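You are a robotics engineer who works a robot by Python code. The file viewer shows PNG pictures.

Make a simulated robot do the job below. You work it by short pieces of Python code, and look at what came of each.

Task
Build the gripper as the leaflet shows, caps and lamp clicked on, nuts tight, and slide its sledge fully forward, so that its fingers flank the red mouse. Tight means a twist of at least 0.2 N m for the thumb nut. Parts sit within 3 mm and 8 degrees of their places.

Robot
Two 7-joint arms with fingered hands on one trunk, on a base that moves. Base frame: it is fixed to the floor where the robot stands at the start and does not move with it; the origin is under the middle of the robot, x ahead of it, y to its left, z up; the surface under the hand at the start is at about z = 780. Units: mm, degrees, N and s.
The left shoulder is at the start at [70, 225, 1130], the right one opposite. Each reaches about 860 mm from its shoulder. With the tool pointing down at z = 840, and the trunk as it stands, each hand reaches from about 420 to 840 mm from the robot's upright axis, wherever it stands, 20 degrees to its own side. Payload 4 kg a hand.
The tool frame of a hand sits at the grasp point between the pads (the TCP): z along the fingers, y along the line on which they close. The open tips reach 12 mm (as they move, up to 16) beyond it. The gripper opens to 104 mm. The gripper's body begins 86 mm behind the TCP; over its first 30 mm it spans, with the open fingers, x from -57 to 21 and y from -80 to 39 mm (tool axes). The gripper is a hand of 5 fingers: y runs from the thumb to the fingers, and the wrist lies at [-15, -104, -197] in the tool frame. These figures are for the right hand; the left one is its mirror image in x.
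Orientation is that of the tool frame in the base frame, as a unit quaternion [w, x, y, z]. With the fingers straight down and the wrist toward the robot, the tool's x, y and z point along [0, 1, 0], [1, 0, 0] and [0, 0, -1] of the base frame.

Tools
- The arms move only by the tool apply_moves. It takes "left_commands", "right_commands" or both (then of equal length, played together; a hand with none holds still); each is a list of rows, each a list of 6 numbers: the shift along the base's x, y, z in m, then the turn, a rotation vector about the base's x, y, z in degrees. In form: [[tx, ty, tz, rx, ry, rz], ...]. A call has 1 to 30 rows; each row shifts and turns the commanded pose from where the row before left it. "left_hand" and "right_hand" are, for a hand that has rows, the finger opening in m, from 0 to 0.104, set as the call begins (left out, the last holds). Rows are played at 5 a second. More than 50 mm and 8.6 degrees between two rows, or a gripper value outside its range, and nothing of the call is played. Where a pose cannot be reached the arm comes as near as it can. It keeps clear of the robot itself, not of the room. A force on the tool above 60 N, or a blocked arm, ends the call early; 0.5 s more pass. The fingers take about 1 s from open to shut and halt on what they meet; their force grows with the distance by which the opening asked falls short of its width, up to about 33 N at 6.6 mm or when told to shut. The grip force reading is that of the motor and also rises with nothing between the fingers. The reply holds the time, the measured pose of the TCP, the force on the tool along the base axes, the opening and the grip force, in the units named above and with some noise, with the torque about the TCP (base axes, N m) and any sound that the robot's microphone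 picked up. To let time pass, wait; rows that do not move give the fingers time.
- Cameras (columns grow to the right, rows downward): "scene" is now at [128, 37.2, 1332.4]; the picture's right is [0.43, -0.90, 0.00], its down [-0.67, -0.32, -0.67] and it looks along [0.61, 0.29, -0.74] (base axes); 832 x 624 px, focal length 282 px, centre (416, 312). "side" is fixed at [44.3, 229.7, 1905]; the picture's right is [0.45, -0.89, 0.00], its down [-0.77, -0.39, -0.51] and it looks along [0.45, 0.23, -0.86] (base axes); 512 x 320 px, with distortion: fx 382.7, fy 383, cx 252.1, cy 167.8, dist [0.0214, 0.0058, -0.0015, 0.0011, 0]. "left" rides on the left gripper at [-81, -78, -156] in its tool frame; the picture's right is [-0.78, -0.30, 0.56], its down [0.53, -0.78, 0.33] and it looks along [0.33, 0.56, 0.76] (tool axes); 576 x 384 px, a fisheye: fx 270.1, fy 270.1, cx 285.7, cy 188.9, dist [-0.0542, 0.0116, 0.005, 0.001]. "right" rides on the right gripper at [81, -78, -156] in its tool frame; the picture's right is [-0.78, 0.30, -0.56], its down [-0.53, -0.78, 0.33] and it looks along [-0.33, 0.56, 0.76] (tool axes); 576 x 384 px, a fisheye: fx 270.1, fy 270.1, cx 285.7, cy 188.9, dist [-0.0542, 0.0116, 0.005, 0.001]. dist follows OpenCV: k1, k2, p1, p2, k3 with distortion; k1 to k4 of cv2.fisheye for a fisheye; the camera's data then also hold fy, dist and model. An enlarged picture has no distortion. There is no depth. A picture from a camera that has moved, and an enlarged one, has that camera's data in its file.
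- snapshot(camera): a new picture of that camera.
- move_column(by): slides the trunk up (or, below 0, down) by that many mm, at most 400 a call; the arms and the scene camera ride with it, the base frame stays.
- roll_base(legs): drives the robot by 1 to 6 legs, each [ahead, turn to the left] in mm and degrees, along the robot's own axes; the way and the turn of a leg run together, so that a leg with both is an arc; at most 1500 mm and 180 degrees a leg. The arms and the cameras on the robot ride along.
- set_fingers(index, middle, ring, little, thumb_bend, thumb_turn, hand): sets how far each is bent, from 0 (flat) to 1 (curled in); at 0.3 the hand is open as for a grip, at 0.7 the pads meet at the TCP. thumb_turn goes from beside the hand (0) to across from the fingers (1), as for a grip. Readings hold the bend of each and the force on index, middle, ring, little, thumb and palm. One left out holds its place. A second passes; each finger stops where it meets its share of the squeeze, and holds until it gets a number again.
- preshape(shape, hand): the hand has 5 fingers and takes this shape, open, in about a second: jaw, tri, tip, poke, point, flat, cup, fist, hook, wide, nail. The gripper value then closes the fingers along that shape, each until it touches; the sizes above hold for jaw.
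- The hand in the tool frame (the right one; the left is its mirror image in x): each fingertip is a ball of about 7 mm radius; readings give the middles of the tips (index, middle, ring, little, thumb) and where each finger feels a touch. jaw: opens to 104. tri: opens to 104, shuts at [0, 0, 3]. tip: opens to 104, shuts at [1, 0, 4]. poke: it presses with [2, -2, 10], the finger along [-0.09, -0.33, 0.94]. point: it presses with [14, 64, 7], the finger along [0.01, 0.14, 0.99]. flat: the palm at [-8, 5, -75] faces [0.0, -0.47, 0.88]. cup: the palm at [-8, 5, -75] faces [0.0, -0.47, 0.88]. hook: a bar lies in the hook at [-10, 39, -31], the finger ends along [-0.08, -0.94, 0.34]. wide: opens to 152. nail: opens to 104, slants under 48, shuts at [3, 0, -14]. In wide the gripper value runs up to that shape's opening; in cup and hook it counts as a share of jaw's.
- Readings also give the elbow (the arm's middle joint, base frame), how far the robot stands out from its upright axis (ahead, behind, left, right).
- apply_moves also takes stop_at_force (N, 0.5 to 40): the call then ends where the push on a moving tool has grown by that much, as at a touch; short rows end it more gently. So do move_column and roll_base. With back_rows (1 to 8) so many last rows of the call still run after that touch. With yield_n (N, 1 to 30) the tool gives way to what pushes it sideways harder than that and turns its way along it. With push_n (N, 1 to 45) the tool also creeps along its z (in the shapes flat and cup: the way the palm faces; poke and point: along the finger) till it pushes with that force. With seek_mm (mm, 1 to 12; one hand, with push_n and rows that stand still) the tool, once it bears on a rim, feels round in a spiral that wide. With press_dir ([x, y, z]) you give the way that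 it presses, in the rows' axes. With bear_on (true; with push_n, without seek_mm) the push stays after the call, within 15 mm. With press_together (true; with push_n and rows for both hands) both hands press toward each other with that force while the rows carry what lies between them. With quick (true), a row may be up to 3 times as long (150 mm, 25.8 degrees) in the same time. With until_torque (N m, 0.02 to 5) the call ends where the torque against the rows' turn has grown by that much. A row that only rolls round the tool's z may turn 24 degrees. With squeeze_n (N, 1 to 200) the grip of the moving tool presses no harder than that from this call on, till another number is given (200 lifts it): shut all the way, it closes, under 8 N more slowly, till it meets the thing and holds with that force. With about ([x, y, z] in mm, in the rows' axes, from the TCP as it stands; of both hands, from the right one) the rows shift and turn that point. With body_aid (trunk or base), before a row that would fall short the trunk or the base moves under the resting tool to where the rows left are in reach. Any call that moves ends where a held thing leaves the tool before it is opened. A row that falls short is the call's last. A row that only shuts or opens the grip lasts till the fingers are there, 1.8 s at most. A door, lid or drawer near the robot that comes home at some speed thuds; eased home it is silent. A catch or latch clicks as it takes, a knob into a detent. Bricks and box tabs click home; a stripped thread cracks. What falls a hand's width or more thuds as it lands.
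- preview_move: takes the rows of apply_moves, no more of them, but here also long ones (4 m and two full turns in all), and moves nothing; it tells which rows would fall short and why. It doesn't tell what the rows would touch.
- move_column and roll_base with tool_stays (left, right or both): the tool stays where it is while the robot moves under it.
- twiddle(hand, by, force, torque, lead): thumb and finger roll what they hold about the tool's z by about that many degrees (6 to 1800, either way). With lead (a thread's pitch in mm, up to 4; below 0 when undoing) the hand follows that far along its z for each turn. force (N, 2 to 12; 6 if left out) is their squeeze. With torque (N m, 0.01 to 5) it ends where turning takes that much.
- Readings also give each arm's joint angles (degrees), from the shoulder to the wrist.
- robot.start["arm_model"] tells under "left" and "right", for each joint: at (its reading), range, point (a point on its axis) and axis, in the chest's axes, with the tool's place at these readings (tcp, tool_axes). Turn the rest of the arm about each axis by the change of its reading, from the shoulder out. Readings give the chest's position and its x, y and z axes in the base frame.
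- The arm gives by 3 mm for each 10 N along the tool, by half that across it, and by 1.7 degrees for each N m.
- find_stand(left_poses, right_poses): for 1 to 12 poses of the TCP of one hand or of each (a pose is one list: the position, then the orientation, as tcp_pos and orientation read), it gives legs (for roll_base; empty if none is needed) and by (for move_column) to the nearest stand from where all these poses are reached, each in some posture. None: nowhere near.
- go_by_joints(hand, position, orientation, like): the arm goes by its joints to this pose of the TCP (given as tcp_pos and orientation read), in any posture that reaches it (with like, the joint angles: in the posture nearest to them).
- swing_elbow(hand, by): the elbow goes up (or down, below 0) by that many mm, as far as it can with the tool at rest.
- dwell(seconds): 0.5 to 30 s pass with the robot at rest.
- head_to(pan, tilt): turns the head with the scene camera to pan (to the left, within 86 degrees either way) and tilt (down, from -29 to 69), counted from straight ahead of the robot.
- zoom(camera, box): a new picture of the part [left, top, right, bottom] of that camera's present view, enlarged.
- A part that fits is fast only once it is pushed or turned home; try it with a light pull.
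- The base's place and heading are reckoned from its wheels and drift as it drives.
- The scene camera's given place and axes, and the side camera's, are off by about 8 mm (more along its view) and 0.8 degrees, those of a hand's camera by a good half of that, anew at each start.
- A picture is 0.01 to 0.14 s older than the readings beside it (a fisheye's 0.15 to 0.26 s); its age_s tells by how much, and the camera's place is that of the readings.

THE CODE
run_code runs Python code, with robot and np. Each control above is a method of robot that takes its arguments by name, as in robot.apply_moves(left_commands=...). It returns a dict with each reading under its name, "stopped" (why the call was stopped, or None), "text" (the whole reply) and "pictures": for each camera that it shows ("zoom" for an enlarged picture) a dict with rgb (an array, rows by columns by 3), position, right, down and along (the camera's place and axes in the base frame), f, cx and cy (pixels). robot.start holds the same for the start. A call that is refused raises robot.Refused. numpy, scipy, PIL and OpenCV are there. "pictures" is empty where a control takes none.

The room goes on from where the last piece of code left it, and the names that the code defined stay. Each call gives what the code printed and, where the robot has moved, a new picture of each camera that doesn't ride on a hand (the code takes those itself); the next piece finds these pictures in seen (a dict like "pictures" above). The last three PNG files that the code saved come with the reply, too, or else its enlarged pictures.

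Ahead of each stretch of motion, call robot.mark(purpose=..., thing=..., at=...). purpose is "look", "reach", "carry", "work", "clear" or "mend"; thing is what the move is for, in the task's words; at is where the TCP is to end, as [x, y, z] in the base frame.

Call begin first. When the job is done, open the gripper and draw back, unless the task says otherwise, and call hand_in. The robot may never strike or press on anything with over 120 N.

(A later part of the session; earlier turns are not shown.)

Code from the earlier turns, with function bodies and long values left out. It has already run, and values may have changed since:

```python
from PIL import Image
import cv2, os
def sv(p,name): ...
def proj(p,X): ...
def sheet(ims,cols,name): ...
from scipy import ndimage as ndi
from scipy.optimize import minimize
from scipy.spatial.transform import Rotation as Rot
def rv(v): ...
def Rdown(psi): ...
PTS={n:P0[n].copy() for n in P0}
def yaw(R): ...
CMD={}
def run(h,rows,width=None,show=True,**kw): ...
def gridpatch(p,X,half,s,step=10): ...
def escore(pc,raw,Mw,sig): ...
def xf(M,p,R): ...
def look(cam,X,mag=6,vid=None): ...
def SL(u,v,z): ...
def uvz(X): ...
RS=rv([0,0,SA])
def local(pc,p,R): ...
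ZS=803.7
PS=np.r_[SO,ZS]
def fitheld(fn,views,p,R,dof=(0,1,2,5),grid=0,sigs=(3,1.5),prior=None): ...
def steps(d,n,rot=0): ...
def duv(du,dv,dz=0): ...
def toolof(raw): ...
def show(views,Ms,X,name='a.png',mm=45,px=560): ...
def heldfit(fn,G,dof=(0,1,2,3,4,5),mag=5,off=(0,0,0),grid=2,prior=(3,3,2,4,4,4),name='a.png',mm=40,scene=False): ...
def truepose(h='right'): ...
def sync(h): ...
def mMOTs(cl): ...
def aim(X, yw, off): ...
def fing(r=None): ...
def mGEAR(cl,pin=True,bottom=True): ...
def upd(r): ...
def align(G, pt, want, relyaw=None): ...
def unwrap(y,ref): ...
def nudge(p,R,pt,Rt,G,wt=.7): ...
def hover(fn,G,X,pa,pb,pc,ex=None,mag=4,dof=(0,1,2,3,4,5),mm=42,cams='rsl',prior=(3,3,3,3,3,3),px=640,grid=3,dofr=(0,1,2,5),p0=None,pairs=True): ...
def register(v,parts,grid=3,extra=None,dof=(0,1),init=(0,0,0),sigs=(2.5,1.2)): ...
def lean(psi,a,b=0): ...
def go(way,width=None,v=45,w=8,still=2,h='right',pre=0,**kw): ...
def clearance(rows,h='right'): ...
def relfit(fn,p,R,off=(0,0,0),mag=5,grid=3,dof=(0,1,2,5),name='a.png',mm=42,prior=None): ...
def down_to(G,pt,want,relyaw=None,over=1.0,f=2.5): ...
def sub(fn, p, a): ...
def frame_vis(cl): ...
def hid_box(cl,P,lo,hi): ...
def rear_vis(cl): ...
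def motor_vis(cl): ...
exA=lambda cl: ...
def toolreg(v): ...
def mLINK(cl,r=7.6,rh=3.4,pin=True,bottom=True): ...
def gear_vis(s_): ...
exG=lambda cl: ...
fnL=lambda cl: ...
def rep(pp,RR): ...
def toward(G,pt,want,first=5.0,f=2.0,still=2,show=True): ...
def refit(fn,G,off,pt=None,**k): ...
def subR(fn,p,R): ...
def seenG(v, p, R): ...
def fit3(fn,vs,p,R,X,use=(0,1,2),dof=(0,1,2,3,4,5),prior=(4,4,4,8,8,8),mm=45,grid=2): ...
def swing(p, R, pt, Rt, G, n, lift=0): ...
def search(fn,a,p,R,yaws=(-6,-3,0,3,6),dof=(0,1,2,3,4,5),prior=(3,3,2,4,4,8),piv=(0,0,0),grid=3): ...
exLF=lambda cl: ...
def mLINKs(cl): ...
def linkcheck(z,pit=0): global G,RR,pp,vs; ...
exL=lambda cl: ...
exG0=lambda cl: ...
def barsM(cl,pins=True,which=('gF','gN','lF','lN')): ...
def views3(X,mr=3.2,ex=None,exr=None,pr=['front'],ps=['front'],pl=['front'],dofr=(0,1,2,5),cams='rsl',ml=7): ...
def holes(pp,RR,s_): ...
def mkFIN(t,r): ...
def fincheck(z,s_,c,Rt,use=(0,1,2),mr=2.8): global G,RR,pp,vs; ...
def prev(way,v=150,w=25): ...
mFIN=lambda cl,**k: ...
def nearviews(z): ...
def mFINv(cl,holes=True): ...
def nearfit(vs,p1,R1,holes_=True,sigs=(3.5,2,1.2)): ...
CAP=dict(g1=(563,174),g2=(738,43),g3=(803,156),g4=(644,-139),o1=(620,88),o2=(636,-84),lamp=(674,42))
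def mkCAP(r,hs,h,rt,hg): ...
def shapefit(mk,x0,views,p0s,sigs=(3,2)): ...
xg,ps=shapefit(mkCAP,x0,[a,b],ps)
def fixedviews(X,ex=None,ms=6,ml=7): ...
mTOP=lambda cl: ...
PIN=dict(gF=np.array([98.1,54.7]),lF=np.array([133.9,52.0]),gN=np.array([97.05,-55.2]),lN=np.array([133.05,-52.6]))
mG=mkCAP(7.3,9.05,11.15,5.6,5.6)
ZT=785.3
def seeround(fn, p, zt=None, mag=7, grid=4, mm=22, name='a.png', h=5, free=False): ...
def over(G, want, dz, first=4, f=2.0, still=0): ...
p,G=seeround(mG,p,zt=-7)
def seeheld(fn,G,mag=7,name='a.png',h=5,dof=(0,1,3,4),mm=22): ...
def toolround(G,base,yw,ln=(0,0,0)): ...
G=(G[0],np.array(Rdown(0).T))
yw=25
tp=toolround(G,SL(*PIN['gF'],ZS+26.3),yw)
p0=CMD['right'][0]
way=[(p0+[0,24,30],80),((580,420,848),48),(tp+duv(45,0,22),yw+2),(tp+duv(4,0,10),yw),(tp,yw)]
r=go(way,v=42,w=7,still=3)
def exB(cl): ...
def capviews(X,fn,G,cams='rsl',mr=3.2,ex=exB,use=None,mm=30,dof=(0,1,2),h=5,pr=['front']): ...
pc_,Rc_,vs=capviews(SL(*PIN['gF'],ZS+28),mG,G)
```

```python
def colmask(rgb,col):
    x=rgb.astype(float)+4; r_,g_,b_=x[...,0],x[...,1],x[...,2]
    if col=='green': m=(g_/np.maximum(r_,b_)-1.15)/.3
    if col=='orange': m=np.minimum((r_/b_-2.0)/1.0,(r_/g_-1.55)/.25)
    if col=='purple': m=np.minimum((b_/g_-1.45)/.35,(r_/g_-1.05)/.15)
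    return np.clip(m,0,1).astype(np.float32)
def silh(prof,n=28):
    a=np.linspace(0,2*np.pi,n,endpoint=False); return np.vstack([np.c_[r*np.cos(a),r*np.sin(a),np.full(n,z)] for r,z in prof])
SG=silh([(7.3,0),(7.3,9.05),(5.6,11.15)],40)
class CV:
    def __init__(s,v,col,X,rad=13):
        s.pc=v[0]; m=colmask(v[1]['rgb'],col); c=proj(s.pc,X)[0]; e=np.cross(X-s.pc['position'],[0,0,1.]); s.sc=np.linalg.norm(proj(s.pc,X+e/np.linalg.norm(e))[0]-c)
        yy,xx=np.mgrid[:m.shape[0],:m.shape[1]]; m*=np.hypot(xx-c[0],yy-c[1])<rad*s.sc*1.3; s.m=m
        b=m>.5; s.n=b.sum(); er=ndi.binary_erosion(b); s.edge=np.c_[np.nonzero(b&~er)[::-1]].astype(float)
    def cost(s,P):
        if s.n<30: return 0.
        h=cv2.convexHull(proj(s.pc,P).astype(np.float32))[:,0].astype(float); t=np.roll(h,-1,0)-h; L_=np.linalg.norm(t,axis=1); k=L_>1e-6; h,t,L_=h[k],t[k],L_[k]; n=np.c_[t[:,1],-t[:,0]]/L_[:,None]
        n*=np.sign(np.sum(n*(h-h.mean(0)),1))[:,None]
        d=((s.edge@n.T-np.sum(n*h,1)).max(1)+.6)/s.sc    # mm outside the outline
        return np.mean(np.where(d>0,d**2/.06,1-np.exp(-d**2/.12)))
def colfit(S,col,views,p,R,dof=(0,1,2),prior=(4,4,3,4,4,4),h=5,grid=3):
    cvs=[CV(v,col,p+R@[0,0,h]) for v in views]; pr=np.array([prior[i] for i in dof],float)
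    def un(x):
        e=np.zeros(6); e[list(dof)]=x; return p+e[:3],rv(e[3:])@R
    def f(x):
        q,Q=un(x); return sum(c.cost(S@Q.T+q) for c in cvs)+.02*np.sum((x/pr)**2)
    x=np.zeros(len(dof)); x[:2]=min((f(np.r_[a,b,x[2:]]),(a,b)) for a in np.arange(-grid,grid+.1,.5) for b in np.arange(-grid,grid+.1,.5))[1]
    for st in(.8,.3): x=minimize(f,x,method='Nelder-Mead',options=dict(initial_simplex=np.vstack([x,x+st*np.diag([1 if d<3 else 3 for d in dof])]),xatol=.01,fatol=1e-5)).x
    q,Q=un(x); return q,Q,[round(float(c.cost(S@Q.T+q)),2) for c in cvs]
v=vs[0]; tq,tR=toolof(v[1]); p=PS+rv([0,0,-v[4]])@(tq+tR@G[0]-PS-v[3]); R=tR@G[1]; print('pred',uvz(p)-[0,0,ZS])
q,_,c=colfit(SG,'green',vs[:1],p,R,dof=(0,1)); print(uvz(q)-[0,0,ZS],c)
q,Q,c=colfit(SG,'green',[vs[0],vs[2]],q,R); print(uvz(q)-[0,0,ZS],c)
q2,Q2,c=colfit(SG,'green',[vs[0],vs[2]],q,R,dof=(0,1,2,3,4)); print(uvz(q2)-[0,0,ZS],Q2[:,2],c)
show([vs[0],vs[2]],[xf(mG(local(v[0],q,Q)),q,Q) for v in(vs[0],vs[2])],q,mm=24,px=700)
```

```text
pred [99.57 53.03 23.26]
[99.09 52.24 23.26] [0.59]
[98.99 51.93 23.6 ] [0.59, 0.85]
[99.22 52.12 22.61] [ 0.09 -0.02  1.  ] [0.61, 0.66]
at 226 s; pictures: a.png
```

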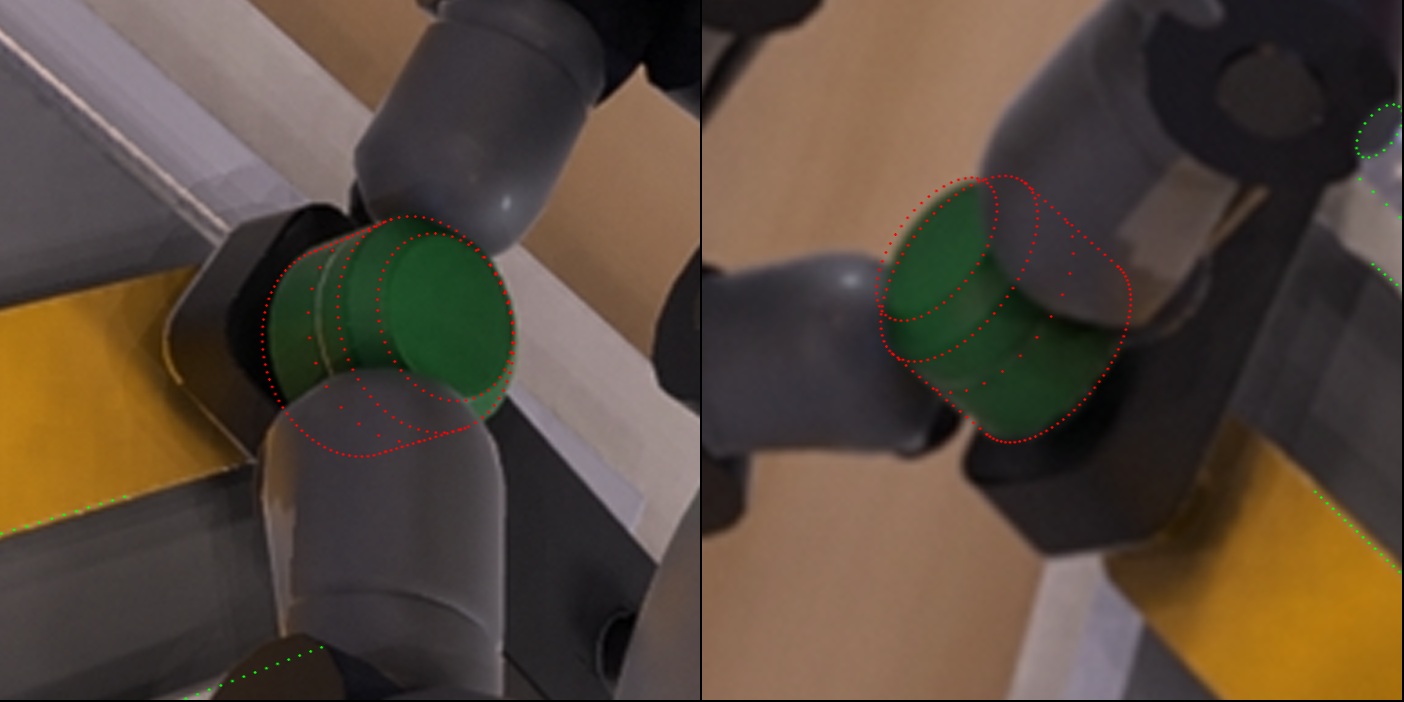

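```python
SG=silh([(7.1,0),(7.1,9),(5.4,11)],40)
def capsee(X,S,col,fn,G,cams='rl',mr=3.2,ex=exB,h=5,mm=24,pr=['front'],wt=.6,tilt=False,ref=None):
    vs=[]; Xm=X*wt+(1-wt)*(SL(88,0,ZS+8) if ref is None else ref)
    if 'r' in cams: vs.append(register(look('right',Xm,mr),pr,extra=ex,dof=(0,1,2,5),init=(0,1,1.5),grid=3.5))
    if 's' in cams: vs.append(register(look('scene',Xm,6),['front'],extra=ex,init=(1.05,0,1.55),grid=1.5))
    if 'l' in cams: vs.append(register(look('left',Xm,6),['front'],extra=ex,init=(.3,.9,3.75),grid=2.5))
    print('reg',[(v[3],round(float(v[4]),2)) for v in vs])
    v=vs[0]; tq,tR=toolof(v[1]); p=PS+rv([0,0,-v[4]])@(tq+tR@G[0]-PS-v[3]); R=tR@G[1]
    q,Q,c=colfit(S,col,vs[:1],p,R,dof=(0,1),h=h); print('pred',uvz(p)-[0,0,ZS],'hand view',uvz(q)-[0,0,ZS],c)
    if len(vs)>1:
        q,Q,c=colfit(S,col,vs,q,R,h=h,grid=1); print('all',uvz(q)-[0,0,ZS],c)
        q2,Q2,c=colfit(S,col,vs,q,R,dof=(0,1,2,3,4),h=h,grid=.5); print('free',uvz(q2)-[0,0,ZS],'axis(uv)',RS.T@Q2[:,2],c)
        if tilt: q,Q=q2,Q2
    show(vs,[xf(fn(local(v[0],q,Q)),q,Q) for v in vs],q+[0,0,h-4],mm=mm,px=620); return uvz(q)-[0,0,ZS],Q,vs
r=run('right',steps(duv(-.9,1.8,0.2),1)+[[0]*6]*2)
c,Q,vs=capsee(SL(*PIN['gF'],ZS+28),SG,'green',mG,G); e=PIN['gF']-c[:2]; print('error',-e)
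if np.linalg.norm(e)<.9:
    r=run('right',steps(duv(*(e*.6),-.8),1)+steps([0,0,-9],4),stop_at_force=4); fing()
    c,Q,vs=capsee(SL(*PIN['gF'],ZS+22),SG,'green',mG,G)
```

```text
t=226.2 stop=None p=[580.  645.2 821.8] yaw=25.16 tilt=[-0.09 -0.35] F=[-0.3, 0.0, -0.7] T=[-0.01, 0.03, -0.01] w=10.3 g=7.9 ff=[6.8, 0.0, 0.0, 0.1, 6.8, 0.0]
   q=[62.4, 18.8, -84.8, 89.6, 28.0, -73.7, 74.5] chest z=1195.5
   >> right joints allow a turn about the tool's z of: [100.0, -130.0]
   cmd-meas [-0.46  0.96  1.4 ]
reg [(array([-0.38,  0.78,  0.54]), 0.2), (array([0.03, 1.01, 3.75]), 0.0)]
pred [99.05 55.23 23.97] hand view [98.59 54.61 23.97] [0.94]
all [98.43 54.42 24.24] [0.89, 0.73]
free [98.68 54.07 24.  ] axis(uv) [-0.01  0.08  1.  ] [0.92, 0.59]
error [ 0.33 -0.28]
t=228.0 stop=stopped in row 5 (right hand): the force on the tool changed by as much as was asked; the commanded pose now lies on the row's line, as far along as the tool got p=[578.5 647.2 814.7] yaw=25.16 tilt=[-0.09 -0.35] F=[-1.5, 0.2, -0.8] T=[0.0, -0.02, 0.0] w=10.3 g=8.1 ff=[6.9, 0.0, 0.0, 0.0, 7.9, 0.1]
   q=[61.8, 18.4, -85.0, 88.7, 27.4, -73.0, 74.6] chest z=1195.5
   >> right joints allow a turn about the tool's z of: [100.0, -130.0]
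   >> heard: snap
   >> stopped in row 5 (right hand): the force on the tool changed by as much as was asked; the commanded pose now lies on the row's line, as far along as the tool got
   cmd-meas [-0.27 -0.03 -0.  ]
   tips [[3.2, 12.2, -13.7], [-8.5, -2.5, -57.5], [-25.0, -4.3, -66.4], [-37.2, -5.3, -70.9], [3.5, -13.6, -15.4]] 
   touch [[2.5, 6.9, -10.3], None, None, None, [1.6, -7.6, -11.6]] [6.9, 0.0, 0.0, 0.0, 7.9, 0.1] [0.74, 1.0, 1.0, 1.0, 0.5, 1.0]
reg [(array([-1.01,  1.43,  1.5 ]), 0.28), (array([0.11, 0.87, 3.75]), 0.0)]
pred [97.77 55.58 16.48] hand view [97.33 54.89 16.48] [0.88]
all [97.31 54.99 16.39] [0.92, 0.7]
free [97.51 54.84 16.56] axis(uv) [-0.05 -0.01  1.  ] [0.9, 0.65]
at 228 s; pictures: scene, side, a.png
```

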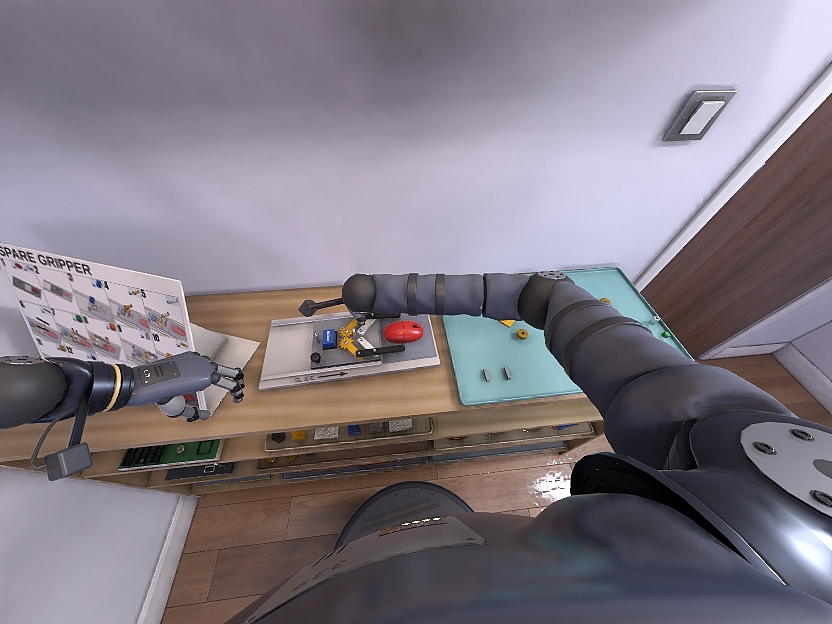

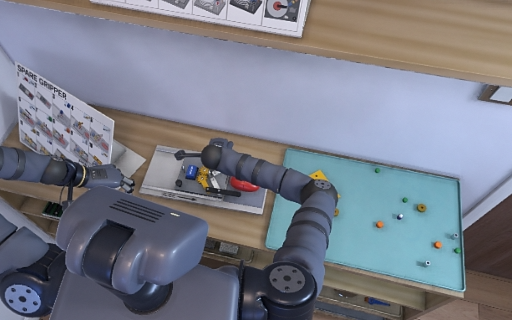

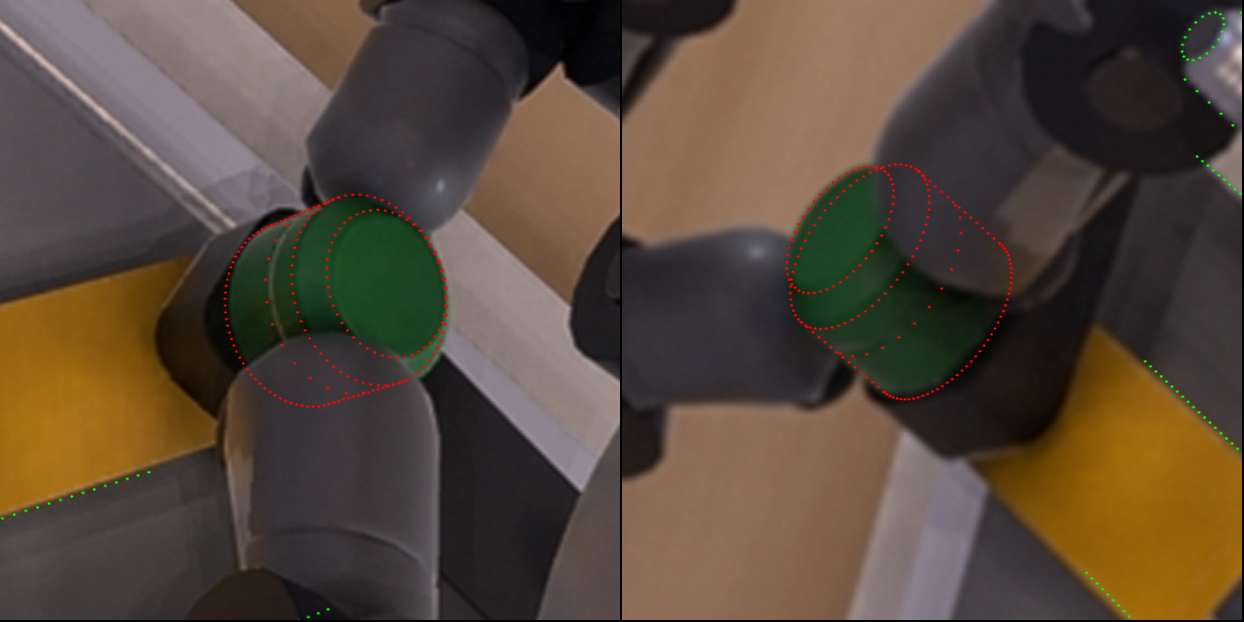

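```python
def curlean():
    y0=yaw(CMD['right'][1]); return y0,np.degrees(Rot.from_matrix(CMD['right'][1]@Rdown(y0).T).as_rotvec())
def letgo(thing,width=25,up=.5):
    robot.mark(purpose='clear',thing=thing,at=[float(x) for x in CMD['right'][0]+[0,0,26]])
    r=run('right',steps([0,0,up],1)+[[0]*6],width=width,show=False); print('opened',r['right_gripper_width'],r['right_finger forces'],r['right_contact_force'],[l for l in r['text'].split('\n') if 'heard' in l]); return r['right_gripper_width']>width-4
def reachover(thing,xy,yw,z=799,ln=(0,0,0),off=(2.3,-.5,-7),zc=848,width=None,via=None,yref=60,up=26,v=42):
    sync('right'); p0=CMD['right'][0]; y0,l0=curlean(); y0=unwrap(y0,yref); ln=np.array(ln,float)
    fin=np.r_[xy,ZT]-rv(ln)@Rdown(yw)@np.array(off,float); tgt=fin+[0,0,z-778.3]
    robot.mark(purpose='reach',thing=thing,at=[float(x) for x in fin])
    d=tgt[:2]-p0[:2]; D=np.linalg.norm(d); d/=D
    way=[(p0+[0,0,up],y0,l0),(np.r_[p0[:2]+d*80,max(zc,p0[2]+up+10)],y0+(yw-y0)*.17,l0*.6+ln*.1)]+(via or [])+[(np.r_[tgt[:2]-d*42,tgt[2]+30],yw-(yw-y0)*.08,ln*.95),(tgt,yw,ln)]
    return go(way,v=v,w=7.5,still=3,width=width)
if letgo('first green cap'):
    r=reachover('second green cap',CAP['g2'],40)
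    if r: p,G=seeround(mG,np.r_[CAP['g2'],ZT],grid=6)
```

```text
opened 24.7 [0.0, 0.0, 0.0, 0.1, 0.1, 0.1] [-0.2, 0.0, -0.7] []
rows 20 wall 68
t=234.1 stop=None p=[741.   40.1 799.7] yaw=39.84 tilt=[ 0.1  -0.05] F=[-0.8, 0.7, -0.5] T=[0.0, 0.02, 0.01] w=24.7 g=0.2 ff=[0.0, 0.0, 0.1, 0.0, 0.0, 0.0]
   q=[50.0, 74.6, -76.9, 52.5, 136.3, -41.3, -66.8] chest z=1197.3
   >> right joints allow a turn about the tool's z of: [20.0, -20.0]
   cmd-meas [-1.14  1.46 -0.7 ]
base in tool [ 4.3   1.78 12.47] world [740.22  45.05 785.3 ] score 1.21
at 234 s; pictures: scene, side, a.png
```

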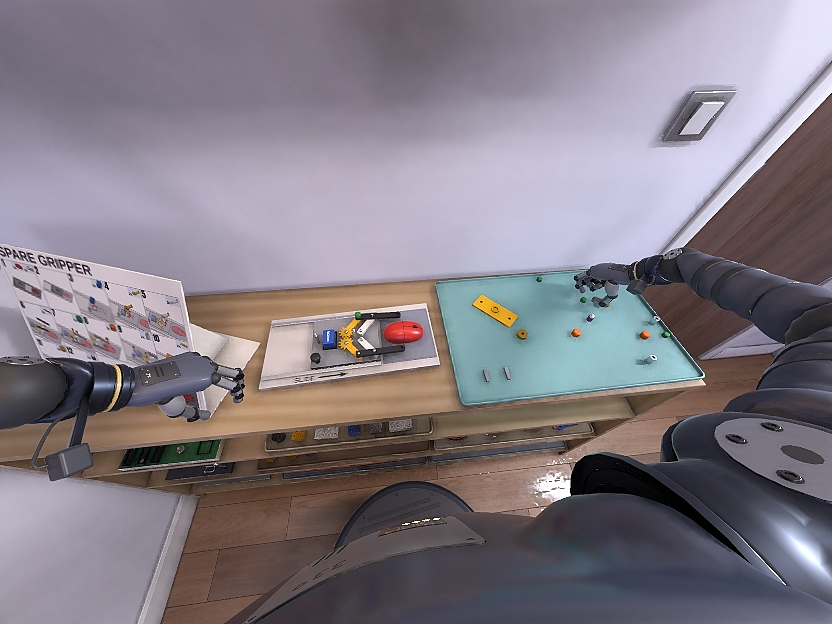

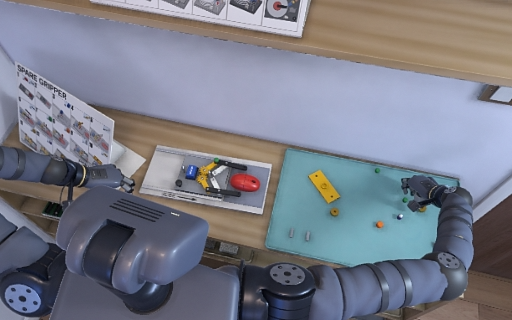

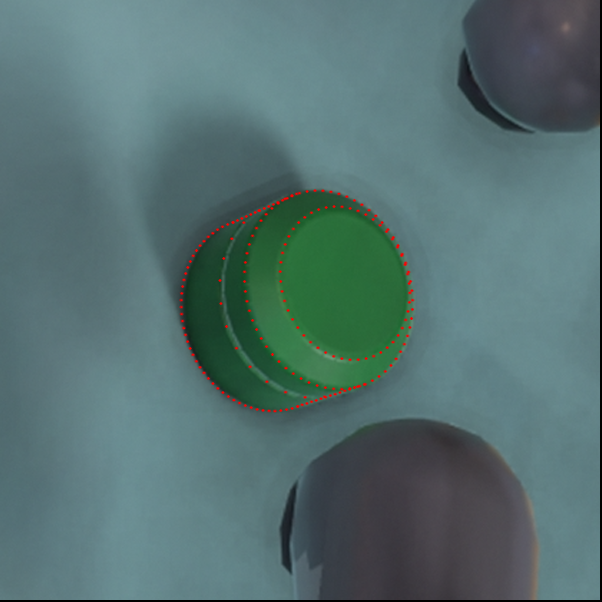

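```python
print(np.array([truepose()[0] for _ in range(5)]))
ims=[]
for k in('g3','g4','o1','o2','lamp'):
    v=look('scene',np.r_[CAP[k],790],9); ims.append(v[1]['rgb'][112:512,166:666])
v=look('scene',np.r_[PTS['s1'][:2],795],9); ims.append(v[1]['rgb'][112:512,166:666])
sheet(ims,3,'a.png')
v=look('scene',np.r_[640,-110,790],6); Image.fromarray(gridpatch(v[0]|dict(rgb=v[1]['rgb']),np.array([640,-120,785.3]),90,4.5,step=20)).save('b.png')
v=look('scene',np.r_[790,150,790],6); Image.fromarray(gridpatch(v[0]|dict(rgb=v[1]['rgb']),np.array([800,156,785.3]),70,5,step=20)).save('c.png')
```

```text
[[741.62  40.58 797.76]
 [741.62  40.58 797.76]
 [741.62  40.58 797.76]
 [741.62  40.58 797.76]
 [741.62  40.58 797.76]]
at 234 s; pictures: a.png, b.png, c.png
```

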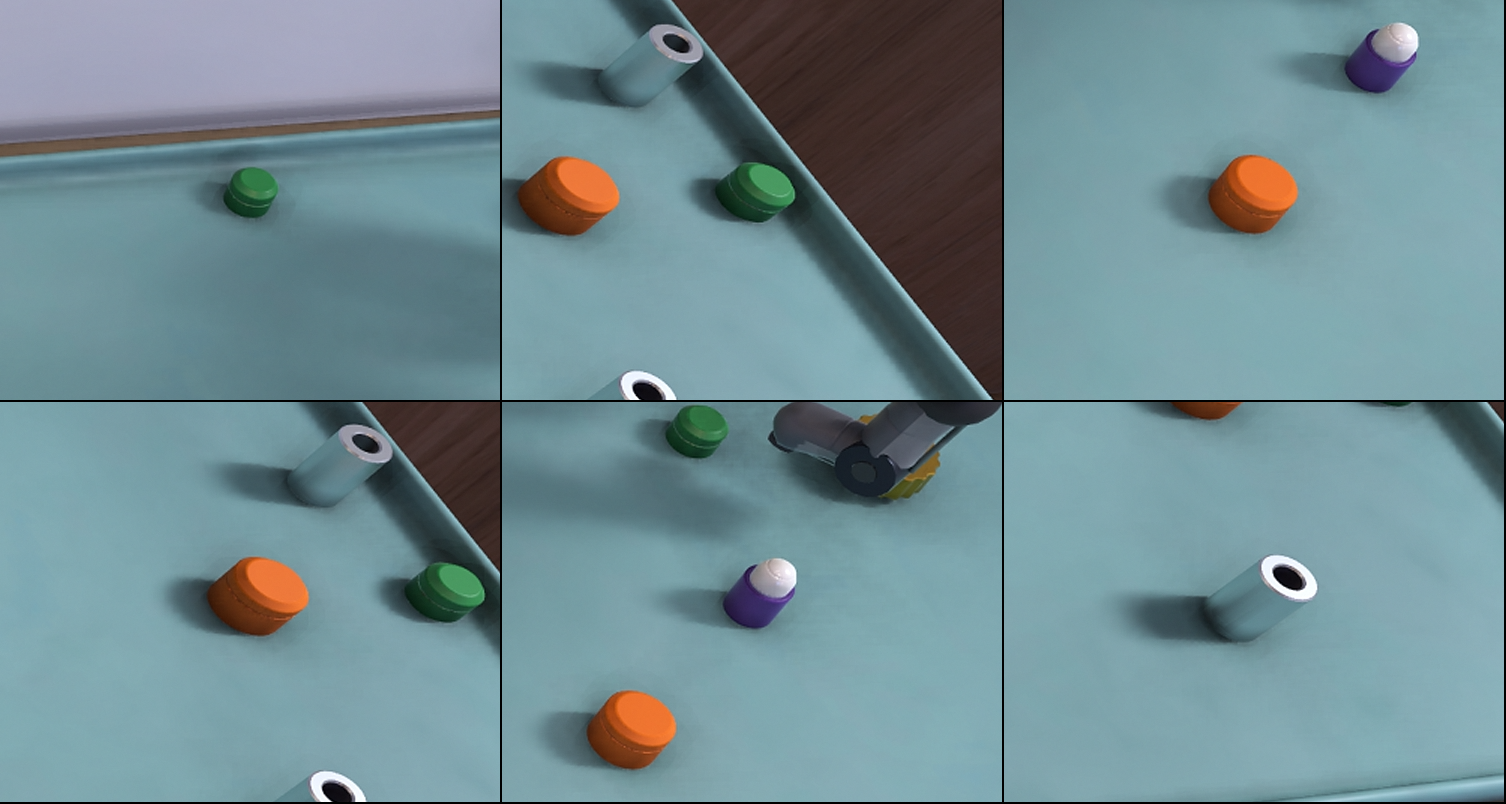

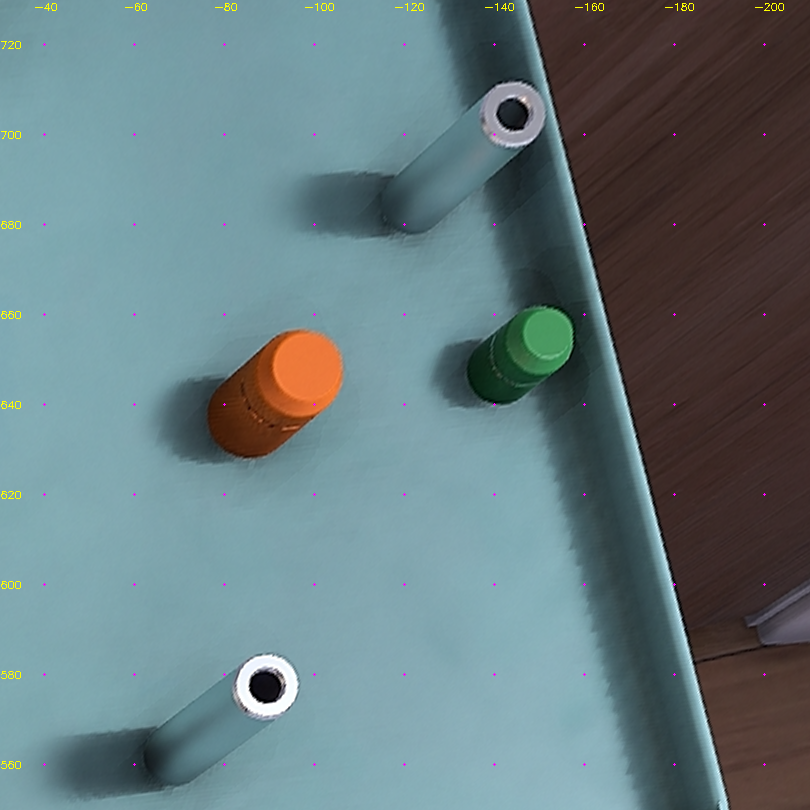

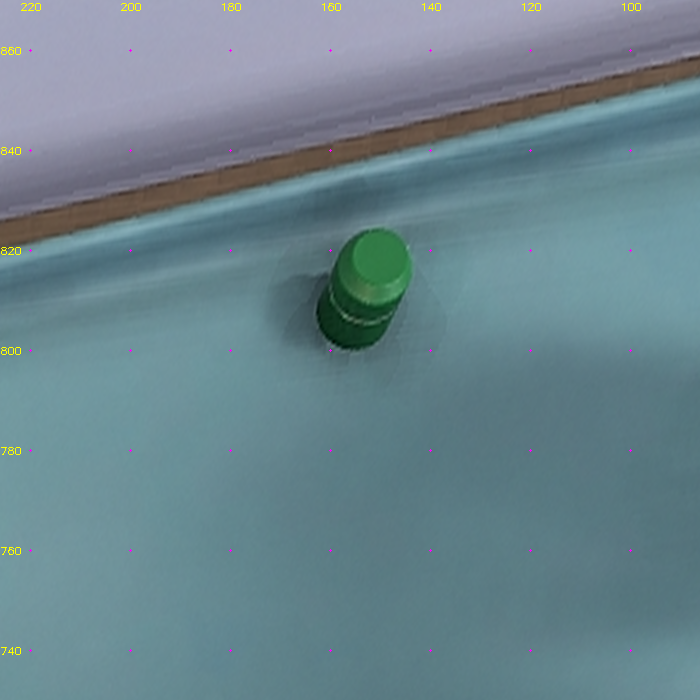

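```python
CAP.update(g3=(807.5,155.5),g4=(647.5,-141),o2=(637.5,-85.5))
def picknail(fn,p,G,zt=-7,want=(2.4,-.6,-7),sq=8,tol=1.6,h=5,minw=6):
    R=CMD['right'][1]; gap=-(R@(G[0]-np.array(want,float)))[2]
    r=over(G,want,gap-3.0)
    r=run('right',[[0]*6]*3,push_n=3,press_dir=[0,0,-1]); fing()
    zt=-(CMD['right'][1]@np.array(want,float))[2]
    p,G=seeround(fn,p,zt=zt,h=h); e=G[0]-np.array(want)
    if abs(e[0])>tol or abs(e[1])>3: print('off centre',e); return None
    r=run('right',[[0]*6]*3,width=0,squeeze_n=sq,push_n=3,press_dir=[0,0,-1]); fing()
    return (np.array([G[0][0],want[1],G[0][2]]),G[1]) if r['right_gripper_width']>minw else None
G=(np.array([3.8,2.3,13.5]),G[1]); G=picknail(mG,p,G)
if G:
    robot.mark(purpose='carry',thing='second green cap',at=[float(x) for x in SL(*PIN['gN'],ZS+9)])
    r=run('right',steps([0,0,16],2)+[[0]*6]); fing(); G1=seeheld(mG,G)
```

```text
shift [  1.32   2.94 -20.5 ] 17.500188579105235
t=235.3 stop=None p=[742.2  45.2 783.2] yaw=39.84 tilt=[0.26 0.01] F=[0.7, -0.6, 0.1] T=[-0.03, 0.0, 0.01] w=24.7 g=0.1 ff=[0.1, 0.1, 0.0, 0.0, 0.0, 0.0]
   q=[48.3, 72.3, -76.0, 50.1, 137.5, -40.6, -68.6] chest z=1197.3
   >> right joints allow a turn about the tool's z of: [20.0, -20.0]
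   cmd-meas [-1.02 -0.7  -1.7 ]
t=236.1 stop=None p=[742.9  45.  778. ] yaw=39.84 tilt=[0.26 0.01] F=[0.1, 0.1, 0.4] T=[0.0, 0.02, -0.01] w=24.7 g=0.0 ff=[0.1, 0.0, 0.0, 0.0, 0.1, 0.0]
   q=[47.8, 71.7, -75.8, 49.2, 137.8, -40.7, -69.2] chest z=1197.3
   >> right joints allow a turn about the tool's z of: [20.0, -20.0]
   cmd-meas [-0.18 -0.79 -0.13]
   tips [[3.2, 19.1, -12.9], [-9.7, -4.0, -47.3], [-25.5, -6.2, -55.8], [-36.3, -7.7, -61.8], [2.7, -20.1, -14.2]] 
   touch None [0.1, 0.0, 0.0, 0.0, 0.1, 0.0] [0.71, 0.93, 0.95, 0.96, 0.5, 1.0]
base in tool [ 2.95 -2.78 -7.  ] world [738.71  44.67 784.88] score 1.05
t=238.3 stop=None p=[743.   45.1 777.7] yaw=39.84 tilt=[ 0.36 -0.04] F=[0.0, -1.0, 2.3] T=[0.0, -0.01, 0.02] w=10.5 g=8.2 ff=[8.2, 0.0, 0.1, 0.0, 7.7, 0.0]
   q=[47.6, 71.6, -75.5, 48.9, 138.0, -40.7, -69.5] chest z=1197.2
   >> right joints allow a turn about the tool's z of: [20.0, -20.0]
   cmd-meas [-0.23 -0.73 -0.07]
   tips [[3.8, 11.6, -14.5], [-8.5, -3.4, -58.3], [-24.7, -5.3, -63.5], [-36.8, -6.1, -70.0], [2.6, -14.9, -15.8]] 
   touch [[3.3, 7.2, -10.9], None, None, None, [2.5, -7.9, -13.0]] [8.2, 0.0, 0.1, 0.0, 7.7, 0.0] [0.74, 1.0, 1.0, 1.0, 0.5, 1.0]
t=239.1 stop=None p=[742.7  43.7 794.7] yaw=39.84 tilt=[ 0.1  -0.05] F=[0.3, -0.1, -1.1] T=[-0.02, -0.03, 0.0] w=10.1 g=7.7 ff=[6.8, 0.1, 0.0, 0.0, 6.9, 0.0]
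   q=[49.0, 73.7, -75.8, 52.1, 135.7, -40.8, -66.6] chest z=1197.2
   >> right joints allow a turn about the tool's z of: [20.0, -20.0]
   cmd-meas [ 0.07  0.67 -1.07]
   tips [[4.0, 11.7, -13.4], [-8.5, -1.4, -59.4], [-24.0, -4.0, -65.1], [-37.7, -5.0, -70.4], [2.6, -14.9, -15.8]] 
   touch [[3.8, 7.4, -11.9], None, None, None, [3.2, -8.1, -13.0]] [6.8, 0.1, 0.0, 0.0, 6.9, 0.0] [0.74, 1.0, 1.0, 1.0, 0.5, 1.0]
base in tool [ 2.49 -0.98 -7.  ] axis [0.04 0.02 1.  ] score 1.01
at 239 s; pictures: scene, side, a.png
```

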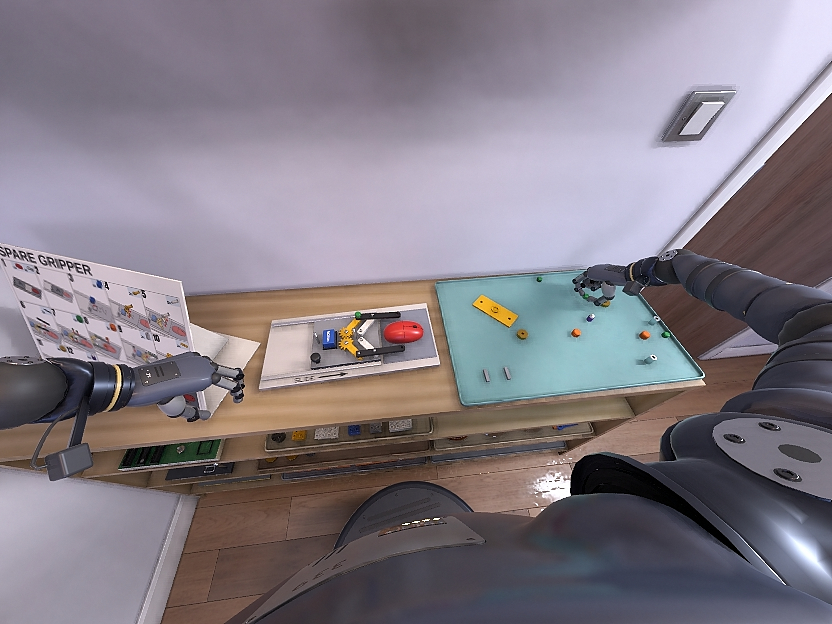

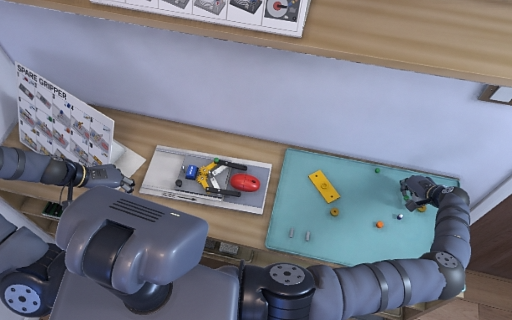

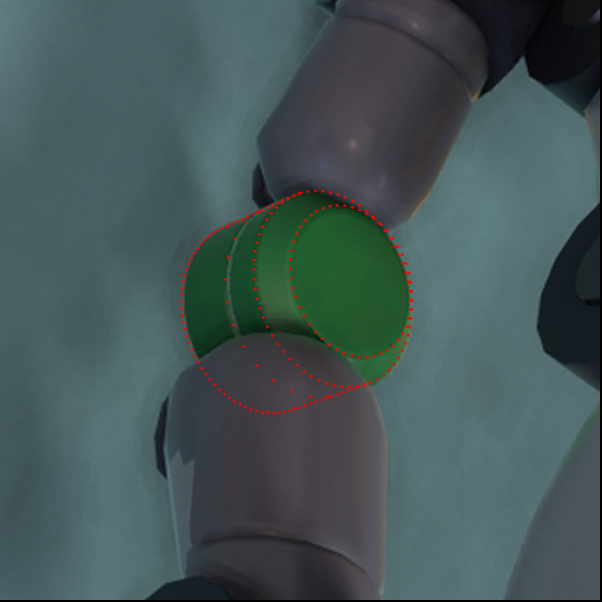

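```python
def carryto(base,yw,G,ln=(0,0,0),zc=848,via=None,yref=60,v=42,appr=(45,0)):
    ln=np.array(ln,float); tp=toolround(G,base,yw,ln); p0=CMD['right'][0]; y0,l0=curlean(); y0=unwrap(y0,yref)
    e=tp+duv(*appr,max(22,zc-tp[2])); d=e[:2]-p0[:2]; d/=np.linalg.norm(d)
    way=[(np.r_[p0[:2]+d*24,p0[2]+30],y0+(yw-y0)*.06,l0)]+(via if via is not None else [(np.r_[(p0[:2]+e[:2])/2,max(zc,e[2])],(y0+yw)/2,(l0+ln)/2)])+[(e,yw-(yw-y0)*.04,ln),(tp+duv(appr[0]*.09,appr[1]*.09,10),yw,ln),(tp,yw,ln)]
    r=go(way,v=v,w=7,still=3); fing(); return r
def seat(uv,ztop,zseat,S,col,fn,G,f=5,tol=.9,h=5,**k):
    # centre over the pin (top at ztop), then press down to zseat
    for it in range(3):
        c,Q,vs=capsee(SL(*uv,ZS+ztop+5),S,col,fn,G,h=h,**k); e=np.array(uv)-c[:2]; print('error',-e,'gap',round(c[2]-ztop,1))
        if np.linalg.norm(e)<tol: break
        if np.linalg.norm(e)>6 or it==2: return None
        n=np.linalg.norm(e); run('right',steps(duv(*(e*max(.55,(n-.6)/n)),-max(0,c[2]-ztop-2.2)),1)+[[0]*6]*2,show=False)
    dz=c[2]-zseat+2.2
    r=run('right',steps(duv(*(e*.5),-.8),1)+steps([0,0,-(dz-.8)],int(np.ceil(dz/2.6))),stop_at_force=f); fing()
    c,Q,vs=capsee(SL(*uv,ZS+zseat+6),S,col,fn,G,h=h,**k); return r,c
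G=(np.array([2.3,-1.2,-7.]),Rdown(0).T)
r=carryto(SL(*PIN['gN'],ZS+27.5),50,G)
if r: res=seat(PIN['gN'],22.4,16.2,SG,'green',mG,G)
```

```text
rows 20 wall 65
t=243.2 stop=None p=[474.  617.5 822.8] yaw=49.65 tilt=[0.04 0.11] F=[-0.5, 0.8, 0.5] T=[0.0, 0.03, 0.0] w=10.1 g=7.8 ff=[7.8, 0.1, 0.1, 0.0, 7.8, 0.0]
   q=[56.1, 27.3, -84.6, 110.4, 27.0, -69.8, 60.1] chest z=1197.1
   >> right joints allow a turn about the tool's z of: [120.0, -210.0]
   cmd-meas [-0.85 -0.57  1.4 ]
   tips [[3.7, 12.0, -14.2], [-8.5, -1.4, -59.4], [-24.0, -4.0, -65.1], [-37.7, -5.0, -70.4], [2.6, -14.9, -15.8]] 
   touch [[2.3, 7.7, -10.4], None, None, None, [1.8, -7.8, -12.9]] [7.8, 0.1, 0.1, 0.0, 7.8, 0.0] [0.74, 1.0, 1.0, 1.0, 0.5, 1.0]
reg [(array([-0.93,  0.74,  1.09]), -0.06), (array([-0.22,  1.33,  3.75]), 0.0)]
pred [ 97.66 -53.63  25.24] hand view [ 97.49 -53.42  25.24] [0.82]
all [ 97.64 -53.55  24.91] [1.13, 1.0]
free [ 98.   -53.68  24.7 ] axis(uv) [-0.05  0.07  1.  ] [1.08, 0.8]
error [0.59 1.65] gap 2.5
reg [(array([-1.37,  0.93,  1.23]), 0.08), (array([0.03, 1.01, 3.75]), 0.0)]
pred [ 97.33 -55.25  25.51] hand view [ 97.14 -55.21  25.51] [0.89]
all [ 97.26 -54.91  24.88] [1.1, 0.77]
free [ 97.44 -55.01  24.72] axis(uv) [-0.02  0.05  1.  ] [1.12, 0.69]
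error [0.21 0.29] gap 2.5
t=245.6 stop=None p=[472.2 617.6 815.1] yaw=49.76 tilt=[-0.04 -0.11] F=[1.7, 0.5, 3.3] T=[0.03, 0.01, 0.01] w=10.6 g=8.0 ff=[10.0, 0.0, 0.0, 0.0, 7.3, 0.1]
   q=[55.0, 26.9, -85.1, 109.7, 25.5, -69.3, 60.4] chest z=1197.2
   >> right joints allow a turn about the tool's z of: [120.0, -210.0]
   >> heard: snap
   cmd-meas [-0.37 -0.54 -2.08]
   tips [[3.7, 12.0, -14.2], [-8.5, -1.4, -59.4], [-24.0, -4.0, -65.1], [-37.7, -5.0, -70.4], [2.6, -14.9, -15.8]] 
   touch [[2.6, 7.2, -10.7], None, None, None, [2.2, -7.9, -14.1]] [10.0, 0.0, 0.0, 0.0, 7.3, 0.1] [0.74, 1.0, 1.0, 1.0, 0.5, 1.0]
reg [(array([ 0.54,  1.48, -0.01]), 0.06), (array([-0.46,  1.44,  3.75]), 0.0)]
pred [ 96.17 -57.51  17.53] hand view [ 96.19 -57.14  17.53] [0.77]
all [ 96.43 -55.95  15.92] [1.07, 0.54]
free [ 96.45 -55.77  16.03] axis(uv) [-0.01 -0.06  1.  ] [1.07, 0.49]
at 246 s; pictures: scene, side, a.png
```

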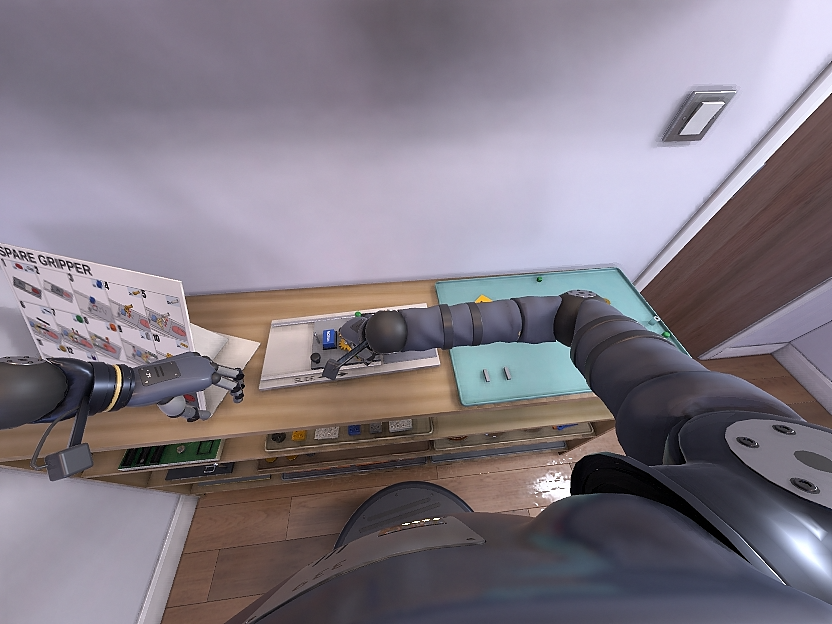

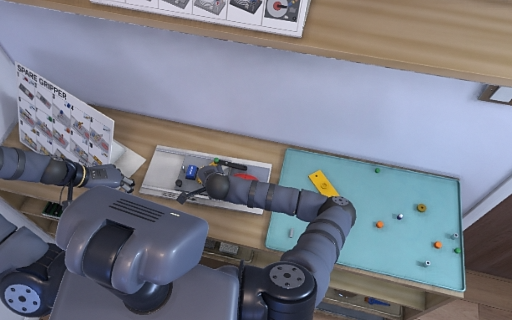

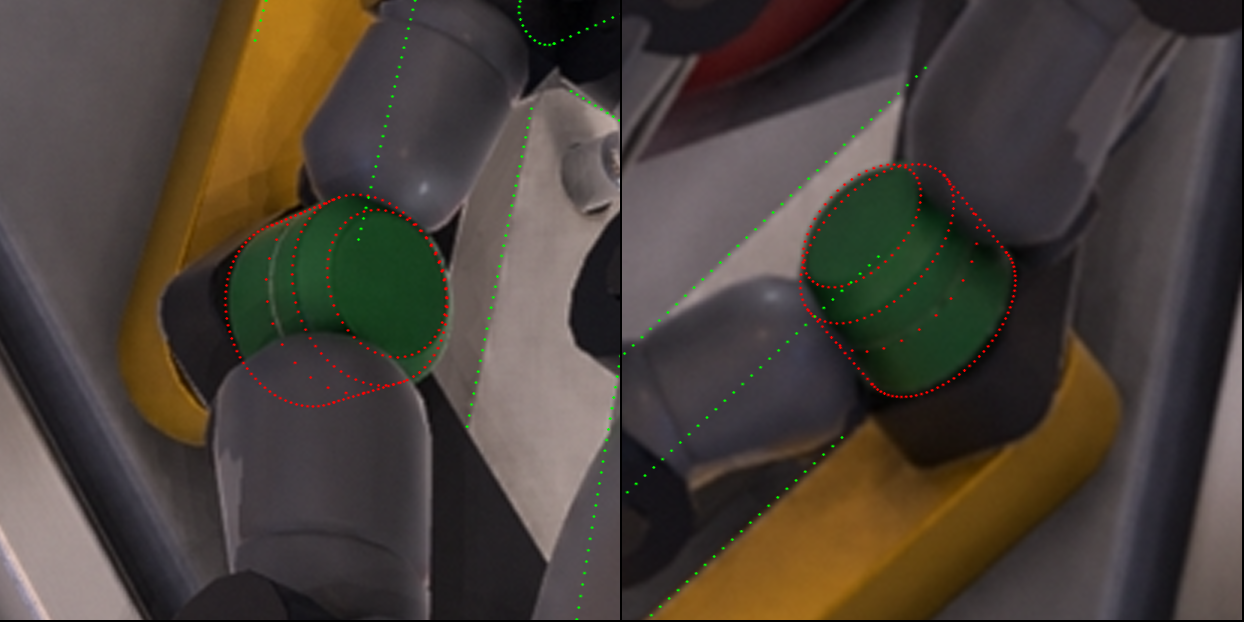

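```python
r=run('right',steps(duv(1.6,1.6,.6),1)+[[0]*6]*1)
c,Q,vs=capsee(SL(*PIN['gN'],ZS+22),SG,'green',mG,G)
```

```text
t=246.5 stop=None p=[474.6 616.6 815. ] yaw=49.76 tilt=[-0.15 -0.07] F=[1.6, 2.4, 4.0] T=[0.02, -0.02, 0.04] w=10.9 g=8.5 ff=[8.5, 0.0, 0.1, 0.0, 6.9, 0.1]
   q=[55.1, 27.0, -85.0, 109.6, 25.7, -69.2, 60.1] chest z=1197.1
   >> right joints allow a turn about the tool's z of: [120.0, -210.0]
   cmd-meas [-0.79 -0.63 -1.38]
reg [(array([ 1.01,  1.34, -0.07]), 0.33), (array([0.15, 0.72, 3.75]), 0.0)]
pred [ 97.08 -56.4   17.09] hand view [ 97.16 -55.98  17.09] [0.8]
all [ 97.33 -55.19  15.94] [1.05, 0.53]
free [ 97.38 -55.03  16.02] axis(uv) [-0.02 -0.05  1.  ] [1.04, 0.48]
at 246 s; pictures: scene, side, a.png
```

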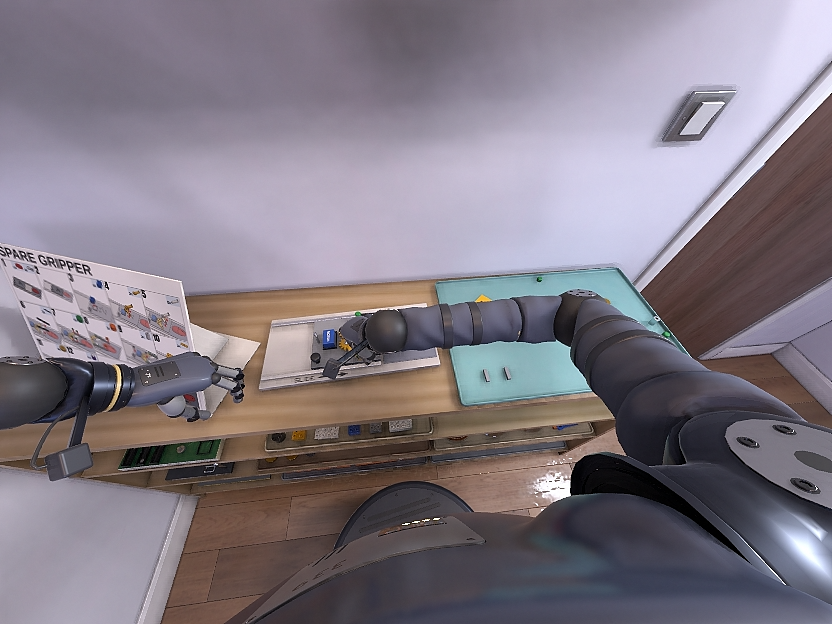

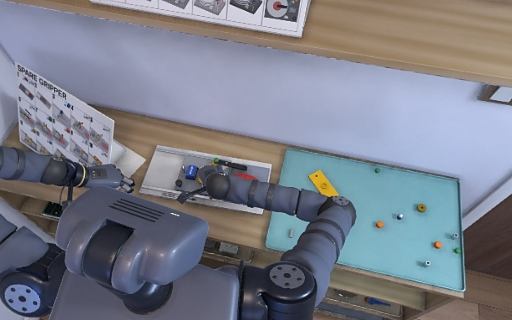

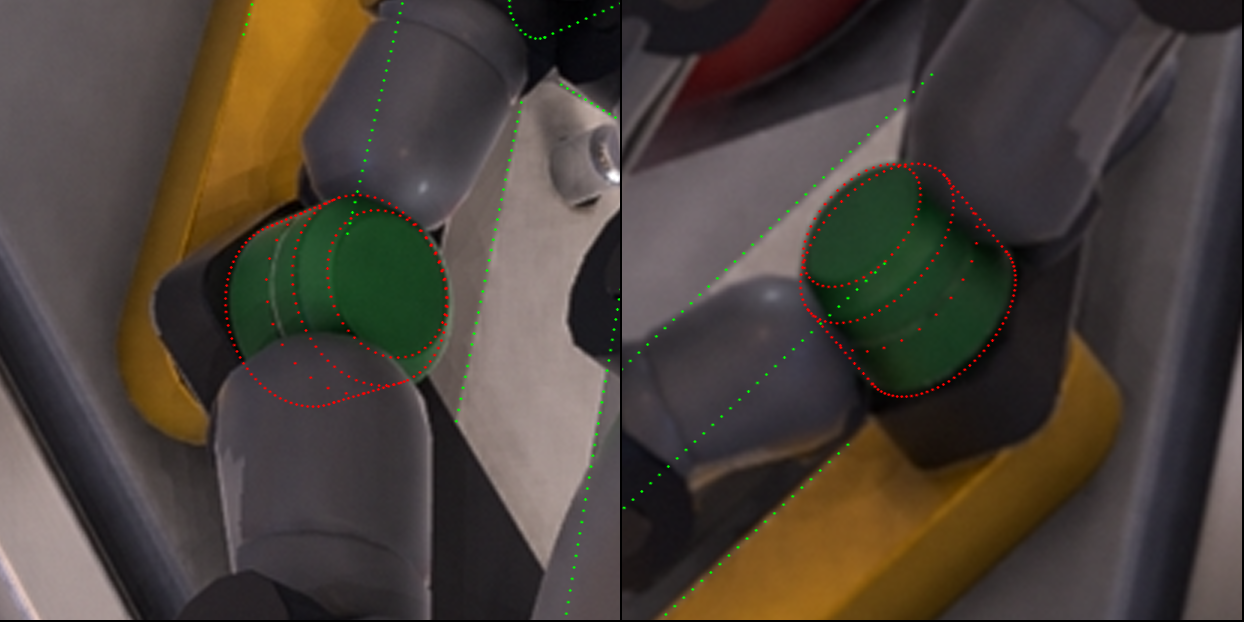

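```python
def wantfor(yw,ln,hh=7.8):
    R=rv(ln)@Rdown(yw); return np.array([2.6,-.6,-14.75])+hh*(R.T@[0,0,-1.])
yw3=103.4; ln3=lean(yw3,-33); w3=wantfor(yw3,ln3,8.0); print(w3,(rv(ln3)@Rdown(yw3))[:,2])
if letgo('second green cap'):
    r=reachover('third green cap',CAP['g3'],yw3,ln=ln3,off=w3,via=[((660,290,848),88,lean(88,-26))])
    if r: p,G=seeround(mG,np.r_[CAP['g3'],ZT],grid=6); sv(robot.snapshot(camera='right')['pictures']['right'],'b.png')
```

```text
[ 6.96 -0.6  -8.04] [ 0.53  0.13 -0.84]
opened 26.1 [0.0, 0.1, 0.0, 0.0, 0.0, 0.1] [-0.8, 0.2, -0.4] []
NOT RUN 19 wall 6.815945893223898 every row is in reach
right fingertips at the last pose, as now bent (base frame): [[804.0, 174.0, 813.0], [801.0, 149.0, 847.0], [810.0, 149.0, 864.0], [816.0, 149.0, 874.0], [812.0, 134.0, 814.0]]
at 248 s; pictures: scene, side
```

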